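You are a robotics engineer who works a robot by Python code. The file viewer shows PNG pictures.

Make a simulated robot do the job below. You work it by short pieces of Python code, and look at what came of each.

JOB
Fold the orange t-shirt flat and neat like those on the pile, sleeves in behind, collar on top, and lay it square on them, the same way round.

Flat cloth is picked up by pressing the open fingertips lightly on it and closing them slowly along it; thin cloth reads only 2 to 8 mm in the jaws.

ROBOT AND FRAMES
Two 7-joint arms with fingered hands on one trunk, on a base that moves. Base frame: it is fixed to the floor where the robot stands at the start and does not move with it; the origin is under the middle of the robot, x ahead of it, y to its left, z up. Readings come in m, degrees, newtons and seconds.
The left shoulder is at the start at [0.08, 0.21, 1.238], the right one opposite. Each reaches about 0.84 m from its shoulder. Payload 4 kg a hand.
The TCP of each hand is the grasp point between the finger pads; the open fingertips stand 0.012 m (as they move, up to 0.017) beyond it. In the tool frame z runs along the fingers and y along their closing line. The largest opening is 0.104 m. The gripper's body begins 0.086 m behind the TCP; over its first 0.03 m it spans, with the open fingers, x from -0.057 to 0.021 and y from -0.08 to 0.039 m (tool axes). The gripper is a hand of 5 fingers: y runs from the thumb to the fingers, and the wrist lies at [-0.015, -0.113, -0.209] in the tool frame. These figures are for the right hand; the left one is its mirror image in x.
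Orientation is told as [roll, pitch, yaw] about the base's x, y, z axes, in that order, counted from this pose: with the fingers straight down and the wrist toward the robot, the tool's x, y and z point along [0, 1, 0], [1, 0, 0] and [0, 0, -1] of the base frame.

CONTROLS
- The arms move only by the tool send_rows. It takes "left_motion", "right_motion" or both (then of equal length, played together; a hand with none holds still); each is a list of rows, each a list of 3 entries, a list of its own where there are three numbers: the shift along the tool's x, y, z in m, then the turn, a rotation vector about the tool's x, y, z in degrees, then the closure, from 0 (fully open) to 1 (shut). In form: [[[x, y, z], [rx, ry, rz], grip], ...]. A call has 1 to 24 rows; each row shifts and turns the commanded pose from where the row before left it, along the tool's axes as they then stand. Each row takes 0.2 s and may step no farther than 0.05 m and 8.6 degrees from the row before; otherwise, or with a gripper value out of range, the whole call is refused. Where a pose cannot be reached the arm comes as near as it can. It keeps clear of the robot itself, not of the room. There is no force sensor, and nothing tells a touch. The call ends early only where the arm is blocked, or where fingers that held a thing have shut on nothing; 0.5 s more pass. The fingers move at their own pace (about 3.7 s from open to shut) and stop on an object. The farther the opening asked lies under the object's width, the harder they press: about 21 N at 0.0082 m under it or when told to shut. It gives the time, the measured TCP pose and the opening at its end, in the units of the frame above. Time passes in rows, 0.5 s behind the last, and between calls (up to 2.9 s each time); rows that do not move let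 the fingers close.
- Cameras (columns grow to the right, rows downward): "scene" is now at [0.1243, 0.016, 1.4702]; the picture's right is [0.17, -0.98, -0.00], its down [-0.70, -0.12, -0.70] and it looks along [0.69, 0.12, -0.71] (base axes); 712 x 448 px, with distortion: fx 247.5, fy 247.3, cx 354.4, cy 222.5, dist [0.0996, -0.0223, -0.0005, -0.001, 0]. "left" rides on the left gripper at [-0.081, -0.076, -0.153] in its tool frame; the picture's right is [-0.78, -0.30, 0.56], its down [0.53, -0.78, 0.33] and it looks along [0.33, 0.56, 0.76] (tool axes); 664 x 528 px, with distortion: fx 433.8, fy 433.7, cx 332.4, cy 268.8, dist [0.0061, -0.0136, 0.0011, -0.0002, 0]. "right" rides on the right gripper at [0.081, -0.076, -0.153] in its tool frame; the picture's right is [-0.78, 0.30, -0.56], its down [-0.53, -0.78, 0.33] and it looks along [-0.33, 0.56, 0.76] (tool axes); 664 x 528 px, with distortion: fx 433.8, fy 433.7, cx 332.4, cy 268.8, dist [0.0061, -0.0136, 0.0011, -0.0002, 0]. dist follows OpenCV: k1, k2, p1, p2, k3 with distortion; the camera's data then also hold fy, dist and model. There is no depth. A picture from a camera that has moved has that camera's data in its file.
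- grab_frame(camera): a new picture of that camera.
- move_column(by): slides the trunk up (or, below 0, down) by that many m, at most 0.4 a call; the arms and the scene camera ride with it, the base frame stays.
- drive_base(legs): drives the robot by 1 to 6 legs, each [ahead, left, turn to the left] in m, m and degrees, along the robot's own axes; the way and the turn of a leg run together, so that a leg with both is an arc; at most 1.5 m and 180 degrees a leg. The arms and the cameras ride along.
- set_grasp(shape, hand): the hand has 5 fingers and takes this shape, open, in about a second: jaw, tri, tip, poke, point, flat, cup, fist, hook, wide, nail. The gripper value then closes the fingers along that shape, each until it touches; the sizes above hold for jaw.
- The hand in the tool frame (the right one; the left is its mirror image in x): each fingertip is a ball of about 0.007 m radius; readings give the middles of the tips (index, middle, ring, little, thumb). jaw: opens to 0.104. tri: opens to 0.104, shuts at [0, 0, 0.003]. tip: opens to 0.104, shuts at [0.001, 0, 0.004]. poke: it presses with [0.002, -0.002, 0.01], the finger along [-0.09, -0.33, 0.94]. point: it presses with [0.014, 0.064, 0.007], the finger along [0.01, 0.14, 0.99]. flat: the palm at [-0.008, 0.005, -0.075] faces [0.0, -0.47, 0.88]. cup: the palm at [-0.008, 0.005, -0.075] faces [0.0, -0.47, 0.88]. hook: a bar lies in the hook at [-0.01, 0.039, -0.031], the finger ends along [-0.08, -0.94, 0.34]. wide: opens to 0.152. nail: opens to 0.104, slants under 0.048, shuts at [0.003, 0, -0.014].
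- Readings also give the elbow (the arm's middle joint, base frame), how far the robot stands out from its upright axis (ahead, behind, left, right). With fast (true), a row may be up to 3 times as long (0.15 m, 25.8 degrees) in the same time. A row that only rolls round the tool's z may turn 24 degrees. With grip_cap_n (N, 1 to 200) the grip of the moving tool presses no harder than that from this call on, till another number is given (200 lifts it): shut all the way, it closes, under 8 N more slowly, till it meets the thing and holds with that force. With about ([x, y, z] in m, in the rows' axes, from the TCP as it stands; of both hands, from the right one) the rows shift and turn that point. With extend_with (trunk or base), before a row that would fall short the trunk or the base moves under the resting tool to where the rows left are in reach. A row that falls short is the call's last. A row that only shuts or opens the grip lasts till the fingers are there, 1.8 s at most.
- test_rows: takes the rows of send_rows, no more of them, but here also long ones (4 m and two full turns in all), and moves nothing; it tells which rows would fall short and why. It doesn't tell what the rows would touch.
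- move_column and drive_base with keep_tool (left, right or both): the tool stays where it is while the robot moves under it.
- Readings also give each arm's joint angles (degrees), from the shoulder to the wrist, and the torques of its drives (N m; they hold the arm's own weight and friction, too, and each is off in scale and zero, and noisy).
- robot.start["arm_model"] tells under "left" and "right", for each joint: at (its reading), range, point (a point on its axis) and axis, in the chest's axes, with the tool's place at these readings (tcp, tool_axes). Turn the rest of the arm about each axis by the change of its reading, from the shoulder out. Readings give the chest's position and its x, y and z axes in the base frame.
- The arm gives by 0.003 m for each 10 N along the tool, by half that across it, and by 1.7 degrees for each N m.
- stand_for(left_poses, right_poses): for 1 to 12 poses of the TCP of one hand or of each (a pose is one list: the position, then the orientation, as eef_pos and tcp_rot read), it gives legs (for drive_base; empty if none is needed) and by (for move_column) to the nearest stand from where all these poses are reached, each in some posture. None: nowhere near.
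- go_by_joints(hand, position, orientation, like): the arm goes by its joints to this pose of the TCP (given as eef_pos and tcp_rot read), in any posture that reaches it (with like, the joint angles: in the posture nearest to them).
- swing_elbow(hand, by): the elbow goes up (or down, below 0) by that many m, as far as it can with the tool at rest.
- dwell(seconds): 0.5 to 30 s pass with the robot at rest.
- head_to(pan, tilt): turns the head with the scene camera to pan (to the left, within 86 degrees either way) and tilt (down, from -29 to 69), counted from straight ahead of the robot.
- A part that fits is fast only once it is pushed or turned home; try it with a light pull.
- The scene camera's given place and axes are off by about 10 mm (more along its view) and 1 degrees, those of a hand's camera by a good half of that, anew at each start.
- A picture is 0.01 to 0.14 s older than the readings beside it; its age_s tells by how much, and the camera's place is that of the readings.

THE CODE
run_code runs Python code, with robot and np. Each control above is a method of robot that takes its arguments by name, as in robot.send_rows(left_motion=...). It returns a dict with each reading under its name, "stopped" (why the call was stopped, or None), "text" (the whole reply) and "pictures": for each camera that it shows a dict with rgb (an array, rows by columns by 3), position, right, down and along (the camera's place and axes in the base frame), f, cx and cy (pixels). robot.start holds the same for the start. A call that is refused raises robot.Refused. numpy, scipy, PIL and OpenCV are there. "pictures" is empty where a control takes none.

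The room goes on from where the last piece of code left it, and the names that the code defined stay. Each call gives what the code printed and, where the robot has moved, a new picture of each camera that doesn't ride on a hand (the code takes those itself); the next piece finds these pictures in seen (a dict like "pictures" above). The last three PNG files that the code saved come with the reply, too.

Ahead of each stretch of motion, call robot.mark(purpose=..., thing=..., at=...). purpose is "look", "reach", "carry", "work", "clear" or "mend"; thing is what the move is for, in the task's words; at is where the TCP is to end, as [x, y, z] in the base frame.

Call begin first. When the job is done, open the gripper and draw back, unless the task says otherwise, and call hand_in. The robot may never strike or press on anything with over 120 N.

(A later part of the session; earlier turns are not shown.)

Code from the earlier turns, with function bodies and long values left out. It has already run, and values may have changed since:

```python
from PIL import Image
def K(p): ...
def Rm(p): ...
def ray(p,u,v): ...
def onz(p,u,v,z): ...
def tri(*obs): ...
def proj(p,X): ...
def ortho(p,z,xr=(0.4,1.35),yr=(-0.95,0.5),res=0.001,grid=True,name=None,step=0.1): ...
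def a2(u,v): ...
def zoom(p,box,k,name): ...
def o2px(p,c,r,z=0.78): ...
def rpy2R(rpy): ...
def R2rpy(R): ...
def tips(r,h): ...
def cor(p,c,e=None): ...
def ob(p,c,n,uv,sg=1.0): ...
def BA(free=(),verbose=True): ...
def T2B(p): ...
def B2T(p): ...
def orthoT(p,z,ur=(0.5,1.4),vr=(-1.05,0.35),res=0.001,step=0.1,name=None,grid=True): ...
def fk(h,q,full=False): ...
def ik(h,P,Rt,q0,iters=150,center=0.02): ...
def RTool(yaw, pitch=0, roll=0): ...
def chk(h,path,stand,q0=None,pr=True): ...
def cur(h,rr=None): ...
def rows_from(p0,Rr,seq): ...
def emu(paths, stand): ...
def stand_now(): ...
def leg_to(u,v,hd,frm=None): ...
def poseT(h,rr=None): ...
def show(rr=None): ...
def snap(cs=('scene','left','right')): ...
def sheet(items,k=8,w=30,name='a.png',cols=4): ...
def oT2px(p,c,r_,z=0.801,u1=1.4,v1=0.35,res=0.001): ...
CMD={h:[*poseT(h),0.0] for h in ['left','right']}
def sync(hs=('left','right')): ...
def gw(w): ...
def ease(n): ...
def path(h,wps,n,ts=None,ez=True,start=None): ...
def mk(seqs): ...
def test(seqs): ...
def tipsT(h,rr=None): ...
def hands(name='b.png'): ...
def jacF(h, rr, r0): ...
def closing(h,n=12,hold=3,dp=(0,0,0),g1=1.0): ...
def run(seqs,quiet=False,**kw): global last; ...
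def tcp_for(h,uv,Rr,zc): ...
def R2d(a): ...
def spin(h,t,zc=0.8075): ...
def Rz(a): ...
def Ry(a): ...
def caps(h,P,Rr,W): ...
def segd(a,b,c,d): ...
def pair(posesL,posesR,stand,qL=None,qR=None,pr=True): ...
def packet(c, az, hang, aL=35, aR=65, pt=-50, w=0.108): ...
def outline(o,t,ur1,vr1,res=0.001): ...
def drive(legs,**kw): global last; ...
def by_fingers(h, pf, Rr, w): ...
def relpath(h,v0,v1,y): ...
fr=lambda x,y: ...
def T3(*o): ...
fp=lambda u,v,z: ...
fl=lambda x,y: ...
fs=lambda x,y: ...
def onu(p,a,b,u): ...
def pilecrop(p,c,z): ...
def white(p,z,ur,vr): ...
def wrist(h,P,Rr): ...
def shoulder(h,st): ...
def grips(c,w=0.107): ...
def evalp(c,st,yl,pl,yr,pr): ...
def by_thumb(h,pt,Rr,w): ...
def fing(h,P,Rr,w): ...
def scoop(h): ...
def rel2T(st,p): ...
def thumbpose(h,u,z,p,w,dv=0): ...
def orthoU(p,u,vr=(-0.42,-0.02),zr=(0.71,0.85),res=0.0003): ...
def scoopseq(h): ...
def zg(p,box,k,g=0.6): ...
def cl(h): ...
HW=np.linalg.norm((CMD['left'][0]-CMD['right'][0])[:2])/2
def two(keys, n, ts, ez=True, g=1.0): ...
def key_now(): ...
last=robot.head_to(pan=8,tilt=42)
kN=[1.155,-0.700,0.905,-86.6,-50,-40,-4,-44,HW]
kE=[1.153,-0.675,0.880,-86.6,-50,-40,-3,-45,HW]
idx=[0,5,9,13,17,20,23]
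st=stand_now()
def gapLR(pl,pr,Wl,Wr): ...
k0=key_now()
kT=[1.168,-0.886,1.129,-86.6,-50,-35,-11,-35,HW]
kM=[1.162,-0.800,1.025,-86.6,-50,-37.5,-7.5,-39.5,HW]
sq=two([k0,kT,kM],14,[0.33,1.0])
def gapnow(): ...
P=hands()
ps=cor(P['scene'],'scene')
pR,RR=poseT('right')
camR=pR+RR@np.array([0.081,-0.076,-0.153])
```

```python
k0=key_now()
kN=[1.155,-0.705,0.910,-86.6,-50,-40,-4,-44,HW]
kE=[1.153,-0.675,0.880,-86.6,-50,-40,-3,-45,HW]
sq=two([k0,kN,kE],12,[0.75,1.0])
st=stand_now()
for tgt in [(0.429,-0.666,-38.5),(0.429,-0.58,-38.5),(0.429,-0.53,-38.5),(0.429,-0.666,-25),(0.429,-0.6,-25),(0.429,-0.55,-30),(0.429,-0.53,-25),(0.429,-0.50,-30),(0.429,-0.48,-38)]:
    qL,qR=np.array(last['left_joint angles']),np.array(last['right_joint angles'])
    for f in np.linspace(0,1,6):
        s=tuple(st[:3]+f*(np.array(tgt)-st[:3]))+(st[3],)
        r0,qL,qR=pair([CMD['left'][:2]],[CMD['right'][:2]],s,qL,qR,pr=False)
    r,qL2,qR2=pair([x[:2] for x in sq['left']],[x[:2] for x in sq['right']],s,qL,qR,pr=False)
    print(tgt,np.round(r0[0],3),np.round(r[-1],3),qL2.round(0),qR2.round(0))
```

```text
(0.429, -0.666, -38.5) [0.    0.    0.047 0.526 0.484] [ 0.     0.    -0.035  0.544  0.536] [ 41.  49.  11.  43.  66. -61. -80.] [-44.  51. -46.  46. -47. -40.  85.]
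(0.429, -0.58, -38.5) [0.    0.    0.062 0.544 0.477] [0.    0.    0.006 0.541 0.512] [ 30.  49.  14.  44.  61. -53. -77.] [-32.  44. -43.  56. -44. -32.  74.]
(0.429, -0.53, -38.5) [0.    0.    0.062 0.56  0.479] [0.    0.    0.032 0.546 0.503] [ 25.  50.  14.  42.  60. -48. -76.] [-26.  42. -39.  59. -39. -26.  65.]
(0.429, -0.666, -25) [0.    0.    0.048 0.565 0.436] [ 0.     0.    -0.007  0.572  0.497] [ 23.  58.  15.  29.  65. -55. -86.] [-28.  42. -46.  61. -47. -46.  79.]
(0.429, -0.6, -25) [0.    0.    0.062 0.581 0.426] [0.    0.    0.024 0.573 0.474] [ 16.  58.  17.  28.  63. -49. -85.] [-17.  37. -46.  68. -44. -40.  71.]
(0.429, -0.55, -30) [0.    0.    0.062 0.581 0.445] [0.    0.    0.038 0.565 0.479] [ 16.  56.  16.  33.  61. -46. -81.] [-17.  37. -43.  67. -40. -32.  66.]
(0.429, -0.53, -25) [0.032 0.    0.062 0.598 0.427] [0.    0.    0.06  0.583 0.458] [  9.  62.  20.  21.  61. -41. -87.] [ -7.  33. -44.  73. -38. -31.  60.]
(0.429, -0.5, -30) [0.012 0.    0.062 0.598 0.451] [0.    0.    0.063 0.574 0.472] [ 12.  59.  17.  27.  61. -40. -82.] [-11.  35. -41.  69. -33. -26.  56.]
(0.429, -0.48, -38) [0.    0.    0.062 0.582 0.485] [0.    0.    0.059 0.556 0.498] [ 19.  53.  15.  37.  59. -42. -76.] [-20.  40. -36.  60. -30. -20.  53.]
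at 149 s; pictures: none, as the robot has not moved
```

```python
cm={h:[CMD[h][0].copy(),CMD[h][1].copy(),1.0] for h in CMD}
drive([leg_to(0.429,-0.515,-38.5)],keep_tool='both')
for h in cm: print(h,((CMD[h][0]-cm[h][0])*1000).round(1))
print(gapnow())
k0=key_now();print(np.round(k0,3))
kN=[1.156,-0.715,0.918,-86.6,-50,-40,-4,-44,HW]
kE=[1.153,-0.680,0.884,-86.6,-50,-40,-3,-45,HW]
sq=two([k0,kN,kE],12,[0.72,1.0])
r,_,_=pair([x[:2] for x in sq['left']],[x[:2] for x in sq['right']],tuple(stand_now()),np.array(last['left_joint angles']),np.array(last['right_joint angles']),pr=False);print(np.round(r,3))
ok=test(sq)
if ok and min(x[2] for x in r)>0.02 and not last['stopped']:
    run(sq);print(gapnow())
P=hands();ps=cor(P['scene'],'scene')
zoom(ps,(190,120,410,330),5,'c.png')
orthoT(ps,0.872,ur=(0.9,1.42),vr=(-1.05,-0.5),res=0.0006,step=0.05,name='a.png')
```

```text
t 153.2 stopped None stand [  0.426  -0.515 -38.2     1.147]
left [ 1.2663 -0.7945  1.0256] [ -0.1 -37.6 -50.1] w 0.0053 q [12.6, 70.6, 10.2, 34.8, 36.5, -42.5, -46.6] tau [1.05, 19.41, 0.67, 7.2, 0.38, 1.13, 0.05] elb [ 0.86 -0.52  1.03]
right [ 1.052  -0.808   1.0253] [  0.4 -39.5  -7.9] w 0.0096 q [-4.5, 63.5, -52.3, 67.9, 10.3, -41.3, 37.3] tau [-0.71, 17.23, 3.7, 3.75, -0.65, 0.61, 0.09] elb [ 0.57 -0.89  1.  ]
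left [-3.2 -0.9  0.6]
right [-2.6 -1.6  0.3]
(np.float64(0.06300987953449705), 'cam', 'fing')
[  1.159  -0.801   1.025 -86.406 -50.1   -37.6    -7.9   -39.5     0.107]
[[0.    0.    0.062 0.566 0.48 ]
 [0.    0.    0.062 0.564 0.48 ]
 [0.    0.    0.063 0.561 0.48 ]
 [0.    0.    0.063 0.558 0.48 ]
 [0.    0.    0.063 0.555 0.482]
 [0.    0.    0.063 0.553 0.484]
 [0.    0.    0.06  0.552 0.488]
 [0.    0.    0.055 0.552 0.491]
 [0.    0.    0.05  0.552 0.495]
 [0.    0.    0.046 0.552 0.498]
 [0.    0.    0.043 0.552 0.501]
 [0.    0.    0.041 0.552 0.502]]
left_motion 12 max step 0.0222 0.45
right_motion 12 max step 0.0222 0.94
every row is in reach

t 156.3 stopped None stand [  0.426  -0.515 -38.2     1.147]
left [ 1.2598 -0.6732  0.8842] [  0.  -39.9 -49.9] w 0.0053 q [21.4, 51.1, 17.4, 42.3, 56.6, -46.7, -74.7] tau [0.7, 16.51, 0.33, 6.92, 0.49, 0.58, 0.03] elb [ 0.83 -0.47  0.94]
right [ 1.0459 -0.6864  0.8837] [ -0.  -45.1  -3.3] w 0.0098 q [-21.2, 42.8, -44.2, 60.3, -36.2, -25.9, 65.4] tau [-0.71, 14.54, 2.11, 5.25, -0.6, 0.47, 0.12] elb [ 0.54 -0.8   0.92]
left meas-cmd mm [-0.7  0.4  0.2] deg [0.1 0.1 0.1] w 0.0053
right meas-cmd mm [ 0.4 -0.  -0.3] deg [-0.  -0.1 -0.3] w 0.0098
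(np.float64(0.04076798167040231), 'fore', 'cam')
at 157 s; pictures: scene, b.png, c.png, a.png
```

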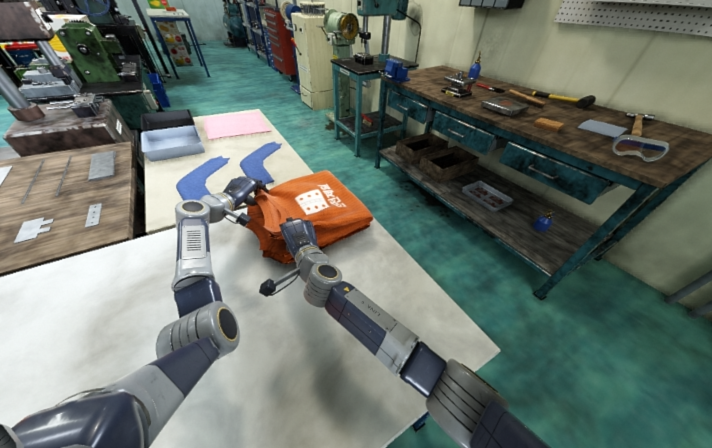

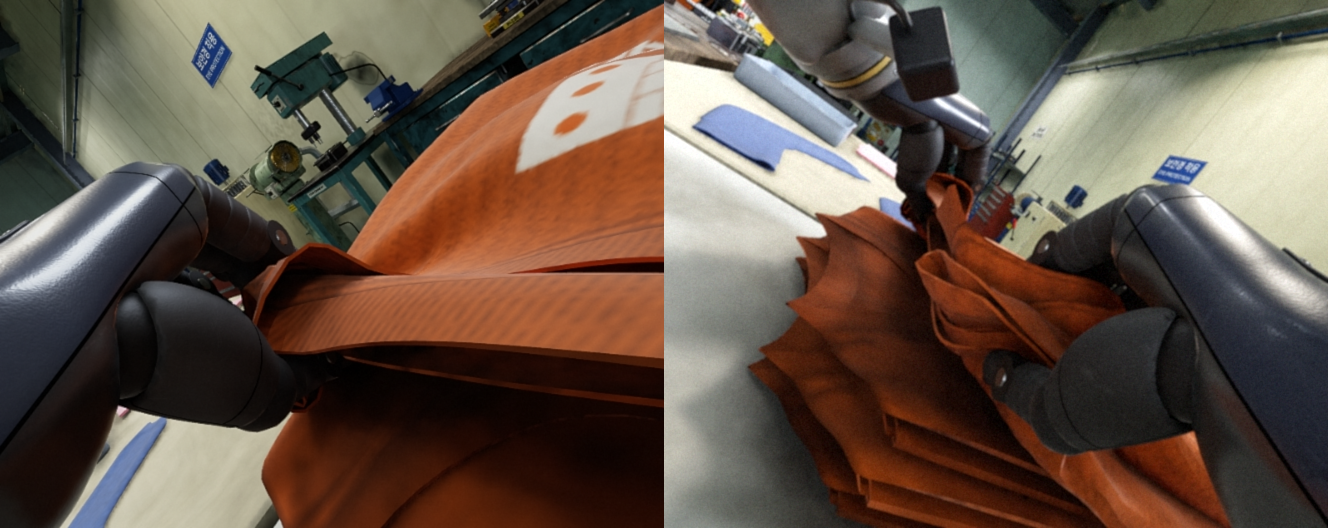

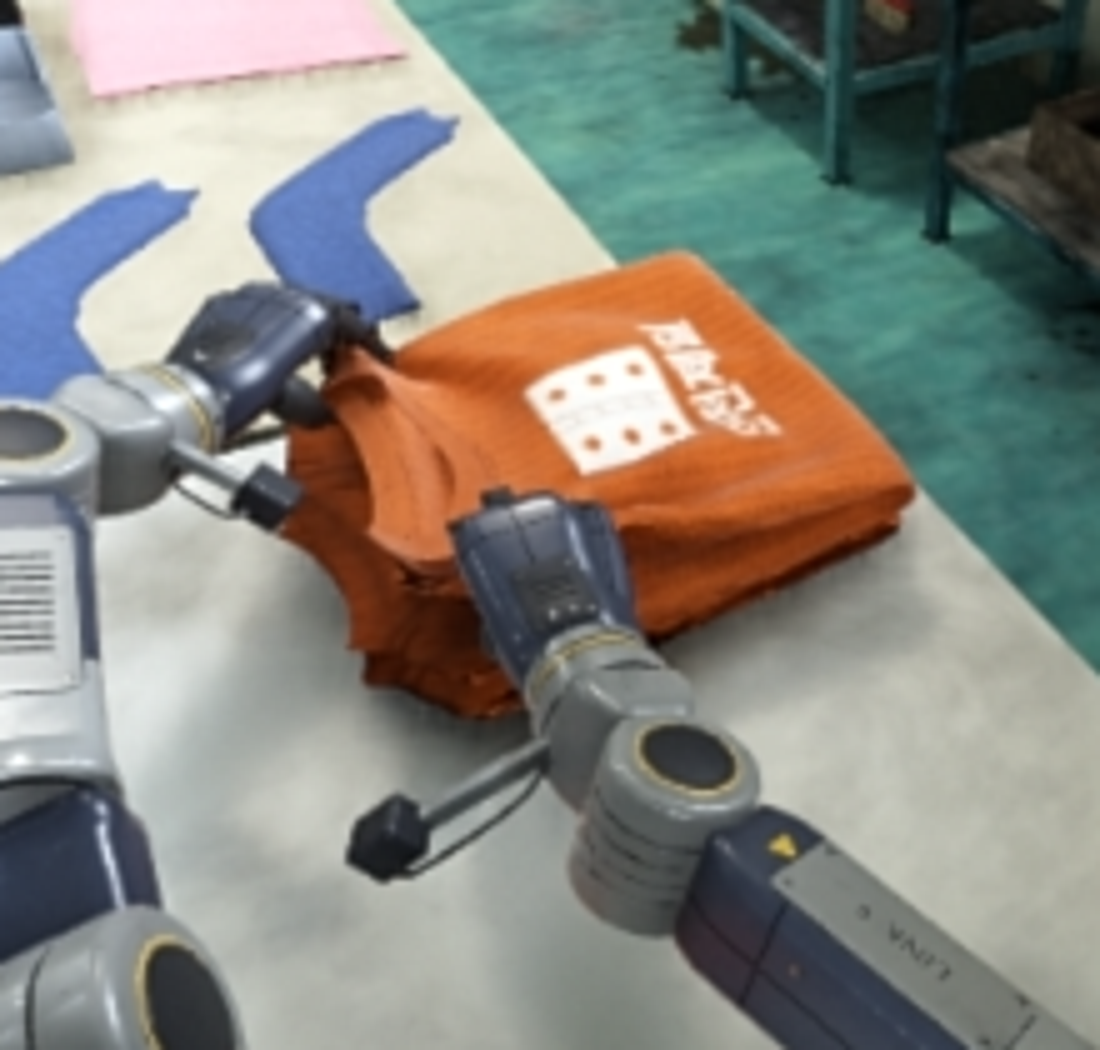

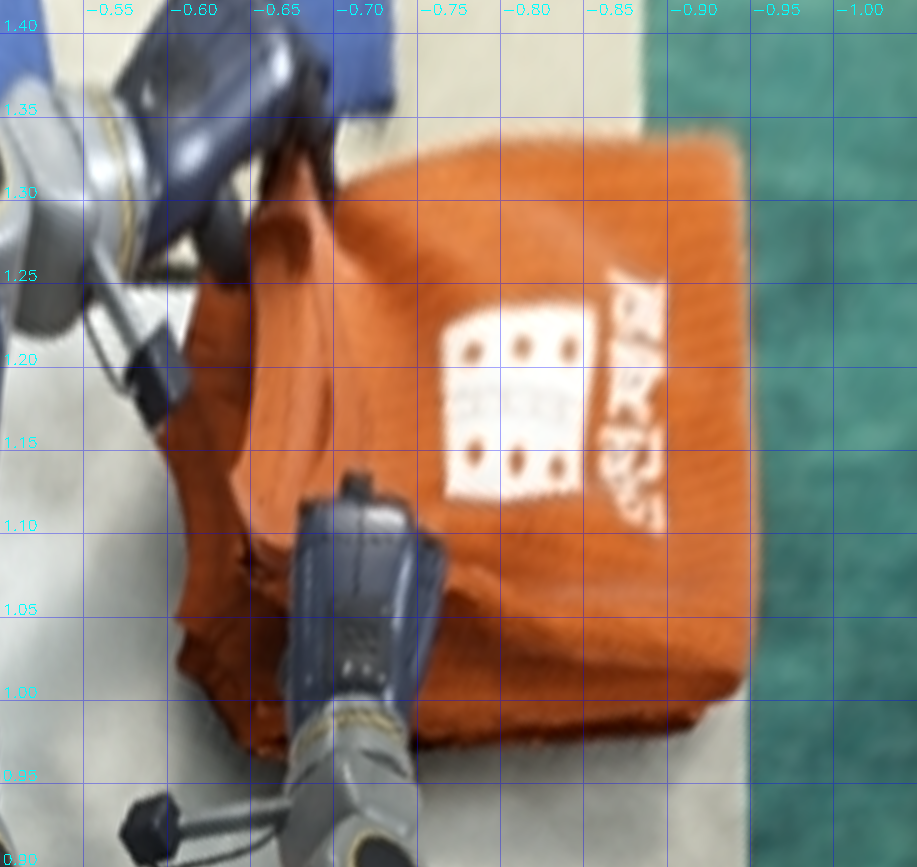

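```python
zoom(ps,(235,160,385,275),8,'a.png')
pr_=cor(P['right'],'right');pl_=cor(P['left'],'left')
def br(pic,g=0.6,k=2,name='c.png'):
    a=(np.clip(pic['rgb']/255.,0,1)**g*255).astype(np.uint8);im=Image.fromarray(a);im.resize((im.width*k,im.height*k),Image.LANCZOS).save(name)
br(pr_,name='c.png');br(pl_,name='d.png')
print(tipsT('left').round(3),tipsT('right').round(3))
```

```text
[[ 1.263 -0.688  0.888]
 [ 1.274 -0.674  0.887]
 [ 1.285 -0.659  0.887]
 [ 1.29  -0.644  0.897]
 [ 1.253 -0.674  0.879]] [[ 1.061 -0.679  0.892]
 [ 1.057 -0.698  0.89 ]
 [ 1.051 -0.715  0.889]
 [ 1.041 -0.729  0.899]
 [ 1.043 -0.686  0.879]]
at 157 s; pictures: a.png, c.png, d.png
```

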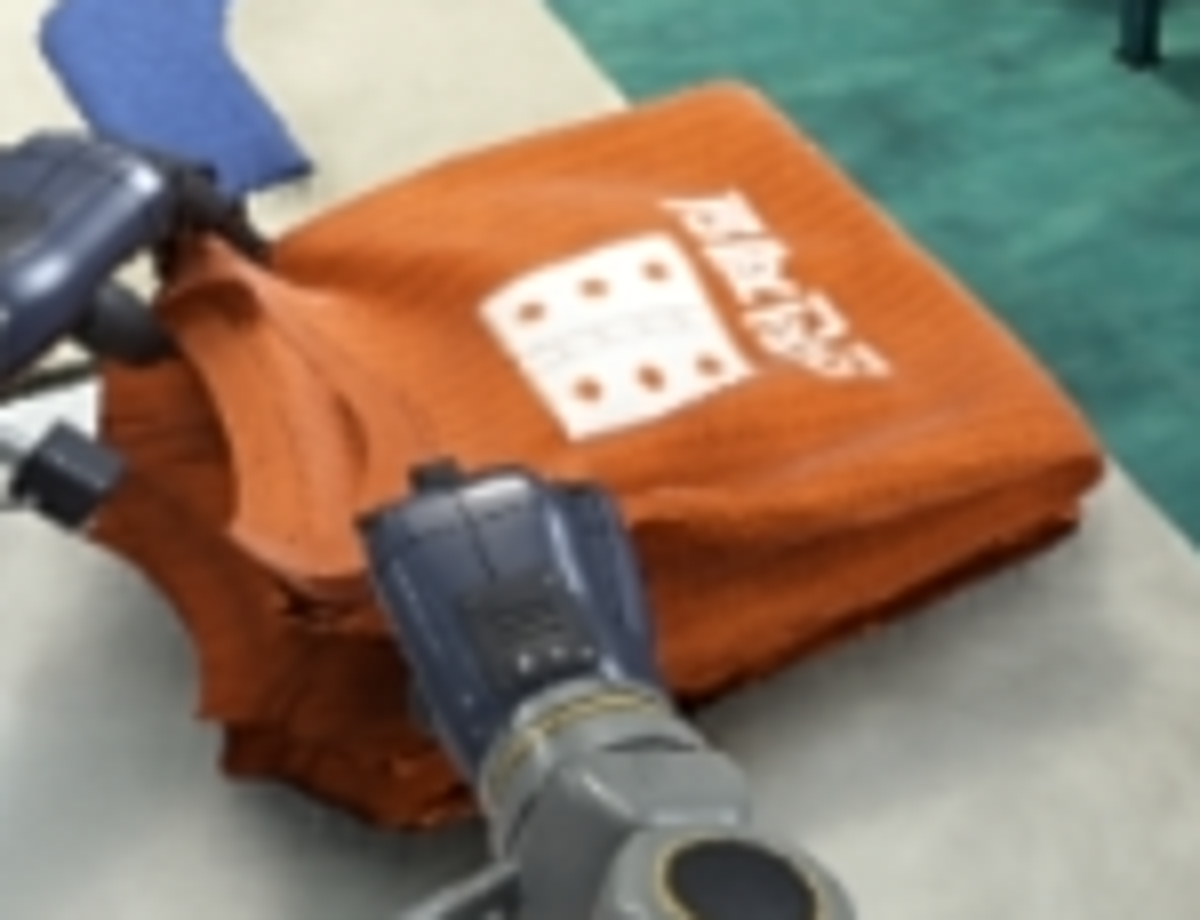

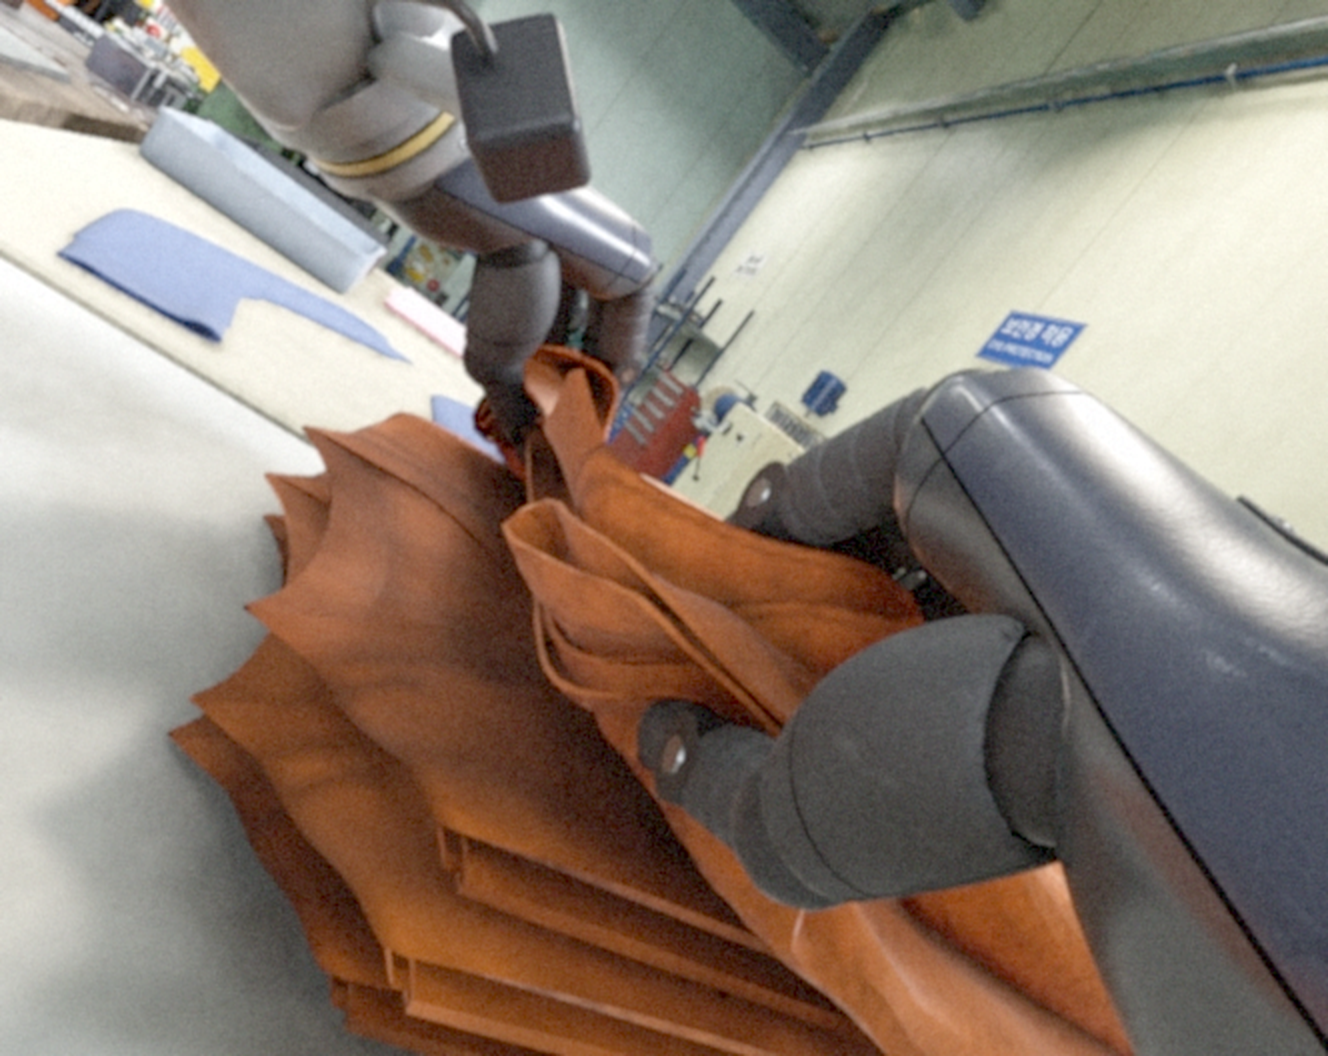

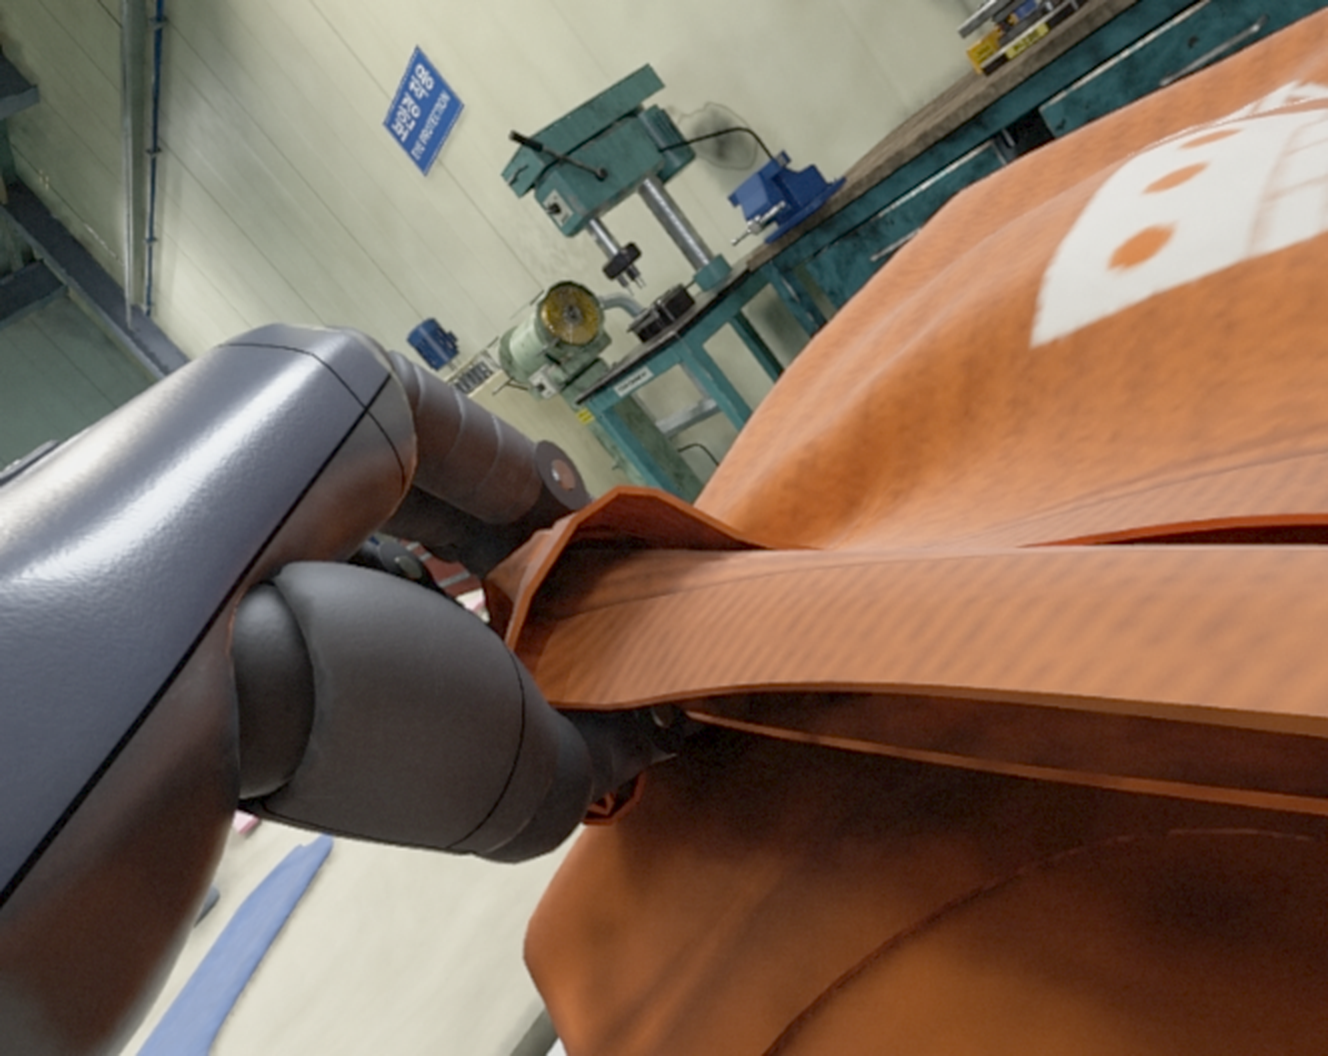

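```python
print('cam',B2T(ps['position']).round(3))
orthoT(ps,0.802,ur=(0.5,1.42),vr=(-1.1,-0.3),res=0.001,step=0.1,name='d.png')
def rz(pic,px,zs):
    o,d=ray(pic,*px);o=B2T(o);d=B2T(d);return [(o+d*(z-o[2])/d[2]).round(3).tolist() for z in zs]
Z=lambda x,y:(235+x/8-0.5,160+y/8-0.5)
for nm,px,zs in [('fold near',(1102,465),(0.86,0.87,0.88)),('fold mid',(925,250),(0.87,0.88,0.89)),('fold far',(745,85),(0.87,0.88,0.89)),('pile corner',(1078,525),(0.805,0.82,0.835,0.85)),
   ('near edge low',(700,690),(0.805,0.83,0.85)),('near edge low2',(900,600),(0.805,0.83,0.85)),('pile collar tip near',(197,718),(0.85,0.858)),('pile collar tip far',(85,540),(0.85,0.858)),('logo nl',(570,440),(0.875,0.885,0.895)),('logo fl',(478,300),(0.875,0.885,0.895,0.905)),('collar tip',(228,527),(0.88,0.9,0.92))]:
    print(nm,rz(ps,Z(*px),zs))
for nm,px,zs in [('R tip near',(247,608),(0.85,0.858)),('R tip far',(303,428),(0.85,0.858)),('R shoulder near',(438,826),(0.85,0.858)),('pile near edge',(770,950),(0.85,0.858)),('hem edge a',(790,965),(0.85,0.86,0.87)),('hem edge b',(885,1056),(0.85,0.86,0.87))]:
    print(nm,rz(pr_,(px[0]/2,px[1]/2),zs))
print('logo fl',T3((ps,*Z(478,300)),(pl_,1032/2,345/2)))
print('logo dot',T3((ps,*Z(530,312)),(pl_,1143/2,246/2)))
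print('logo dot2',T3((ps,*Z(594,288)),(pl_,1178/2,175/2)))
print('pile tips',T3((ps,*Z(197,718)),(pr_,247/2,608/2)),T3((ps,*Z(85,540)),(pr_,303/2,428/2)))
```

```text
cam [ 0.537 -0.594  1.39 ]
fold near [[1.02, -0.951, 0.86], [1.011, -0.944, 0.87], [1.002, -0.938, 0.88]]
fold mid [[1.171, -0.954, 0.87], [1.159, -0.947, 0.88], [1.147, -0.94, 0.89]]
fold far [[1.335, -0.944, 0.87], [1.319, -0.937, 0.88], [1.304, -0.93, 0.89]]
pile corner [[1.042, -0.958, 0.805], [1.029, -0.949, 0.82], [1.016, -0.939, 0.835], [1.004, -0.93, 0.85]]
near edge low [[1.035, -0.777, 0.805], [1.014, -0.769, 0.83], [0.997, -0.763, 0.85]]
near edge low2 [[1.04, -0.869, 0.805], [1.019, -0.857, 0.83], [1.001, -0.848, 0.85]]
pile collar tip near [[1.071, -0.605, 0.85], [1.063, -0.605, 0.858]]
pile collar tip far [[1.181, -0.592, 0.85], [1.172, -0.592, 0.858]]
logo nl [[1.12, -0.766, 0.875], [1.109, -0.762, 0.885], [1.097, -0.759, 0.895]]
logo fl [[1.223, -0.766, 0.875], [1.21, -0.763, 0.885], [1.196, -0.759, 0.895], [1.183, -0.756, 0.905]]
collar tip [[1.128, -0.638, 0.88], [1.105, -0.636, 0.9], [1.082, -0.634, 0.92]]
R tip near [[1.062, -0.606, 0.85], [1.046, -0.605, 0.858]]
R tip far [[1.193, -0.595, 0.85], [1.165, -0.595, 0.858]]
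R shoulder near [[1.022, -0.651, 0.85], [1.01, -0.646, 0.858]]
pile near edge [[1.032, -0.736, 0.85], [1.019, -0.723, 0.858]]
hem edge a [[1.03, -0.741, 0.85], [1.014, -0.725, 0.86], [0.998, -0.708, 0.87]]
hem edge b [[1.014, -0.762, 0.85], [1.0, -0.743, 0.86], [0.985, -0.724, 0.87]]
logo fl (array([ 1.205, -0.761,  0.888]), [0.0003, 0.0003])
logo dot (array([ 1.184, -0.776,  0.892]), [0.0007, 0.0007])
logo dot2 (array([ 1.185, -0.804,  0.894]), [0.0009, 0.0009])
pile tips (array([ 1.079, -0.606,  0.842]), [0.001, 0.001]) (array([ 1.175, -0.594,  0.855]), [0.0017, 0.0017])
at 157 s; pictures: d.png
```

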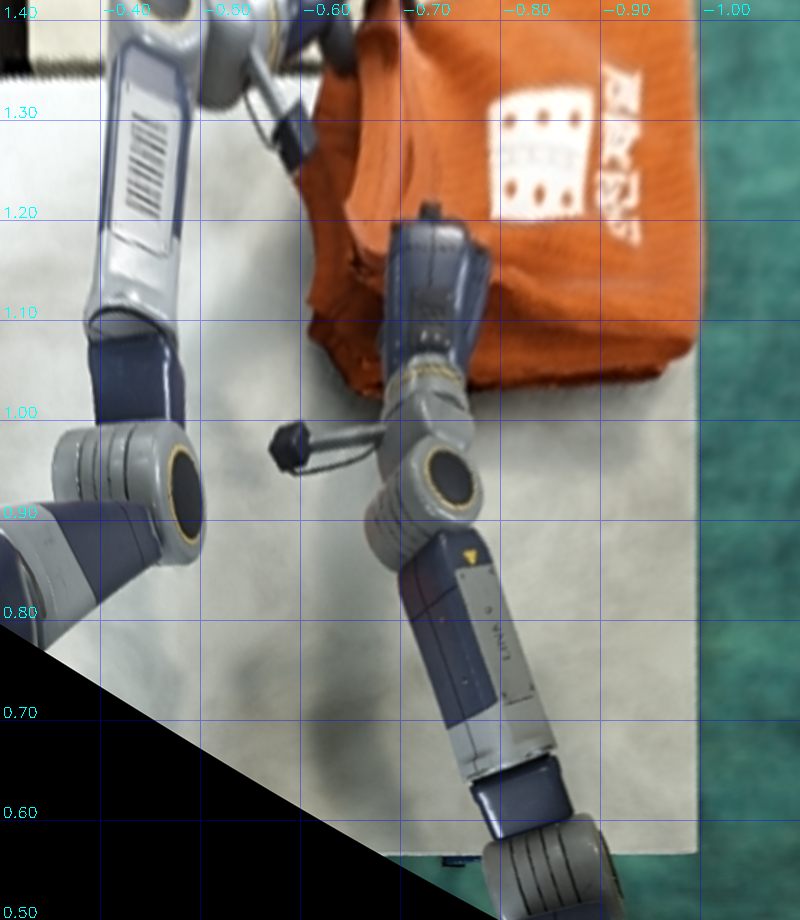

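```python
k0=key_now()
kF=[1.157,-0.667,0.881,-86.6,-50,-42,-3,-46,HW]
sq=two([k0,kF],4,[1.0])
r,_,_=pair([x[:2] for x in sq['left']],[x[:2] for x in sq['right']],tuple(stand_now()),np.array(last['left_joint angles']),np.array(last['right_joint angles']),pr=False);print(np.round(r[-1],3))
if test(sq): run(sq);print(gapnow())
P=hands();ps=cor(P['scene'],'scene')
zoom(ps,(235,160,385,275),8,'c.png')
orthoT(ps,0.878,ur=(0.9,1.42),vr=(-1.05,-0.5),res=0.0006,step=0.05,name='a.png')
```

```text
[0.    0.    0.033 0.555 0.509]
left_motion 4 max step 0.0046 0.66
right_motion 4 max step 0.0046 0.33
every row is in reach

t 157.7 stopped None stand [  0.426  -0.515 -38.2     1.147]
left [ 1.2636 -0.6606  0.8818] [  0.1 -41.9 -50.1] w 0.0053 q [22.8, 51.0, 18.9, 40.8, 60.4, -47.8, -79.8] tau [1.02, 16.17, 0.47, 7.09, 0.53, 0.44, 0.0] elb [ 0.83 -0.47  0.94]
right [ 1.0494 -0.6739  0.8807] [  0.  -45.9  -3.3] w 0.0098 q [-24.2, 42.8, -42.3, 58.2, -41.6, -25.8, 69.8] tau [-0.98, 15.04, 1.37, 5.48, -0.48, 0.36, 0.13] elb [ 0.54 -0.79  0.92]
left meas-cmd mm [-0.8  0.1  0.8] deg [ 0.1  0.  -0. ] w 0.0053
right meas-cmd mm [-0.1 -0.6 -0.3] deg [ 0.   0.1 -0.3] w 0.0098
(np.float64(0.03450338999090394), 'upper', 'cam')
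at 158 s; pictures: scene, b.png, c.png, a.png
```

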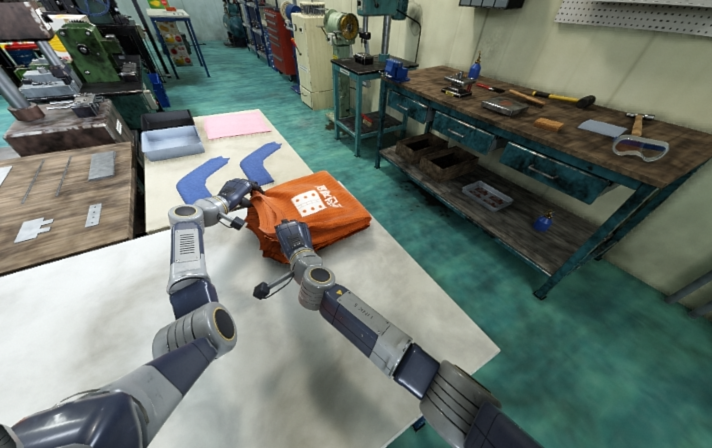

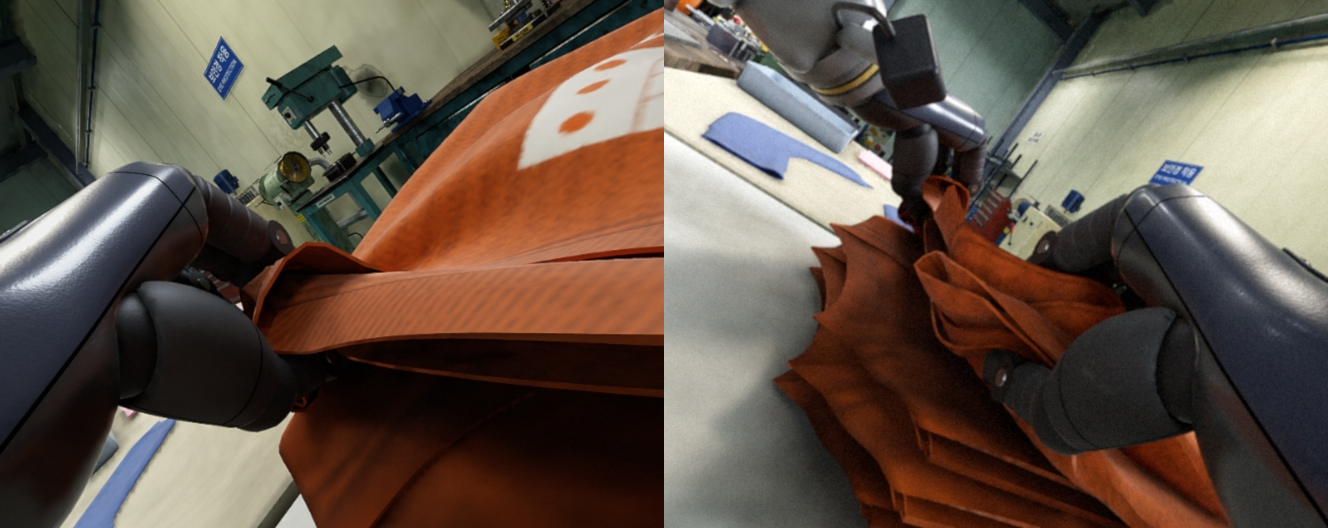

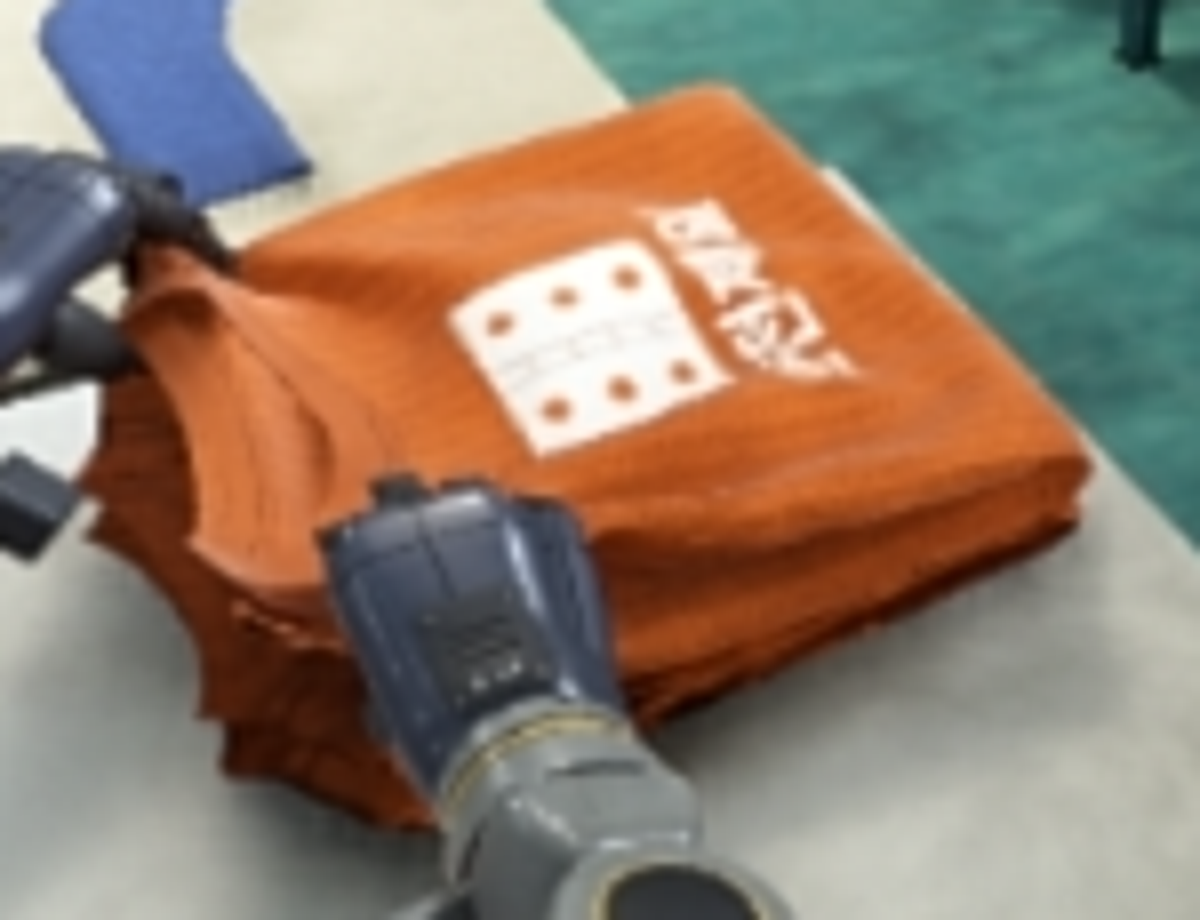

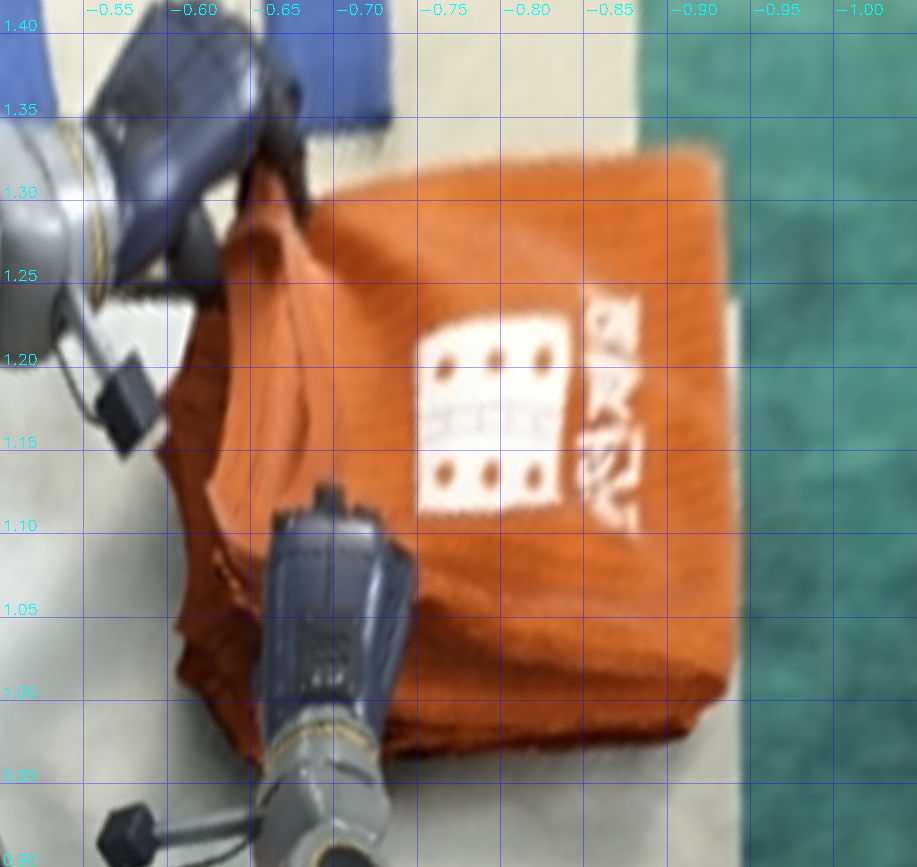

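```python
robot.mark(purpose="clear",thing="folded orange t-shirt",at=[float(x) for x in T2B([1.22,-0.53,0.93])])
g1=gw(0.032)
sq={}
pL,RL,_=CMD['left'];pR,RR,_=CMD['right']
aL=pL+RL[:,1]*0.012;aR=pR+RR[:,1]*0.010
op={'left':[(pL+(aL-pL)*f,RL,g1) for f in (0.1,0.3,0.55,0.8,1.0)],'right':[(pR+(aR-pR)*f,RR,g1) for f in (0.1,0.3,0.55,0.8,1.0)]}
wl=path('left',[(aL+[-0.008,0.04,0.001],RL,g1),(aL+[-0.018,0.085,0.008],RL,g1),(np.array([1.22,-0.53,0.93]),RTool(-55,-38),g1)],14,[0.36,0.68,1.0],start=[aL,RL,g1])
wr=path('right',[(aR+[-0.04,-0.002,0.001],RR,g1),(aR+[-0.085,-0.02,0.008],RR,g1),(np.array([0.915,-0.75,0.93]),RTool(0,-40),g1)],14,[0.36,0.68,1.0],start=[aR,RR,g1])
sq={'left':op['left']+wl,'right':op['right']+wr}
r,_,_=pair([x[:2] for x in sq['left']],[x[:2] for x in sq['right']],tuple(stand_now()),np.array(last['left_joint angles']),np.array(last['right_joint angles']),pr=False);print(np.round(r,3)[:,2])
if test(sq) and min(x[2] for x in r)>0.02:
    run(sq);print(gapnow())
P=hands();ps=cor(P['scene'],'scene')
zoom(ps,(235,160,385,275),8,'c.png')
orthoT(ps,0.878,ur=(0.9,1.42),vr=(-1.05,-0.5),res=0.0006,step=0.05,name='a.png')
```

```text
[0.032 0.032 0.032 0.032 0.032 0.032 0.033 0.034 0.036 0.04  0.045 0.056
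 0.07  0.087 0.11  0.134 0.156 0.172 0.184]
left_motion 19 max step 0.0169 1.78
right_motion 19 max step 0.0209 1.86
every row is in reach

t 162.7 stopped None stand [  0.426  -0.515 -38.2     1.147]
left [ 1.2193 -0.5296  0.9301] [ -0.  -37.9 -54.8] w 0.0328 q [36.6, 47.8, 17.1, 58.6, 56.1, -73.6, -69.5] tau [0.08, 14.9, 0.32, 5.96, 0.93, 0.44, -0.01] elb [ 0.83 -0.41  0.93]
right [ 0.9158 -0.7497  0.9294] [ -0.  -39.9   0.2] w 0.0336 q [13.3, 32.4, -61.8, 98.7, 1.7, -39.5, 27.4] tau [-0.58, 11.01, 2.9, 4.59, -0.53, 0.8, 0.13] elb [ 0.44 -0.86  0.89]
left meas-cmd mm [-0.7  0.4  0.1] deg [0.1 0.1 0.2] w 0.0328
right meas-cmd mm [ 0.8  0.3 -0.6] deg [-0.   0.1  0.2] w 0.0336
(np.float64(0.17079842327514996), 'upper', 'cam')
at 163 s; pictures: scene, b.png, c.png, a.png
```

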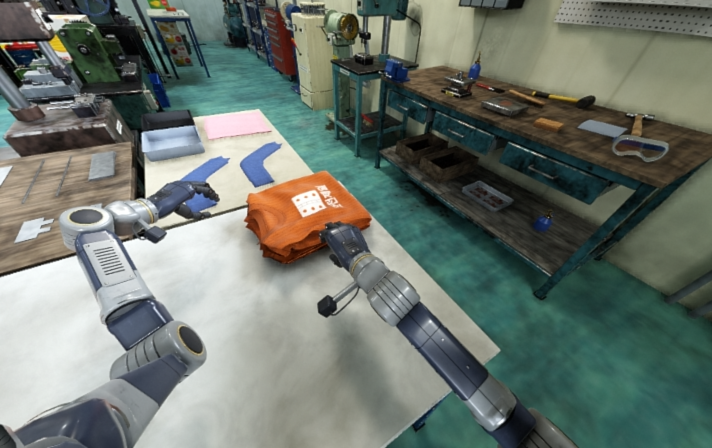

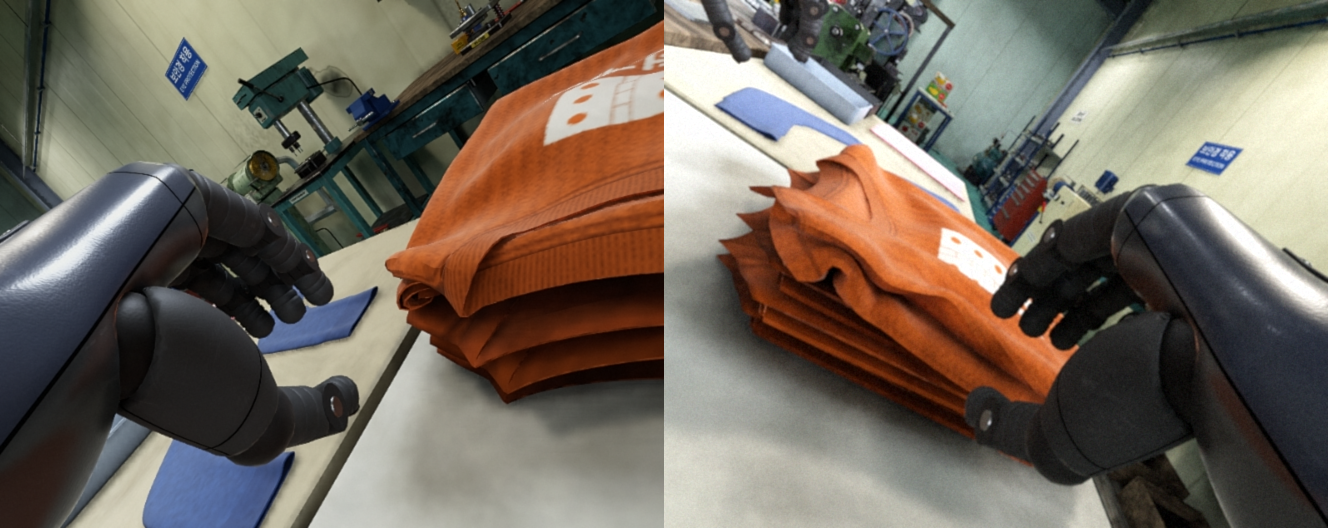

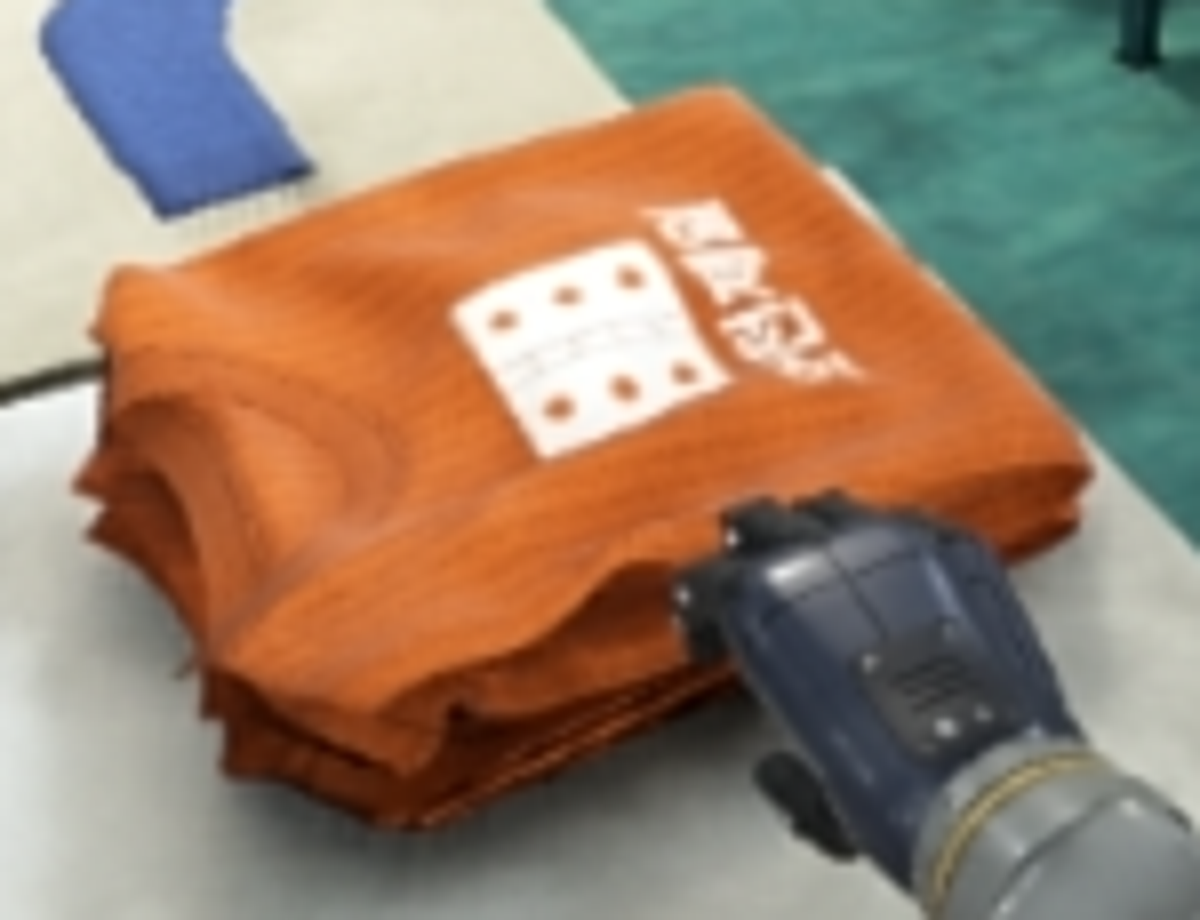

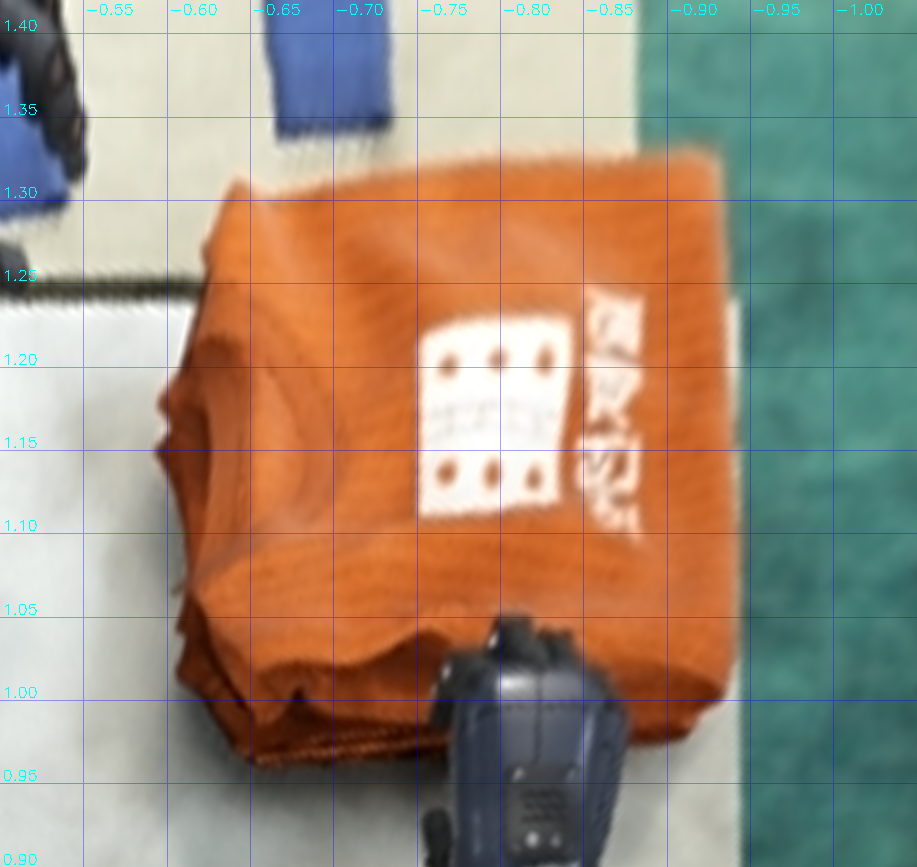

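```python
pr_=cor(P['right'],'right');pl_=cor(P['left'],'left')
def brz(pic,box,g=0.65,k=3,name='c.png'):
    a=(np.clip(pic['rgb']/255.,0,1)**g*255).astype(np.uint8);im=Image.fromarray(a).crop(box);im.resize((im.width*k,im.height*k),Image.LANCZOS).save(name)
brz(pr_,(40,120,440,480),name='c.png');brz(pl_,(364,0,664,420),name='d.png');brz(ps,(235,160,385,275),k=8,name='a.png')
```

```text
at 163 s; pictures: c.png, d.png, a.png
```

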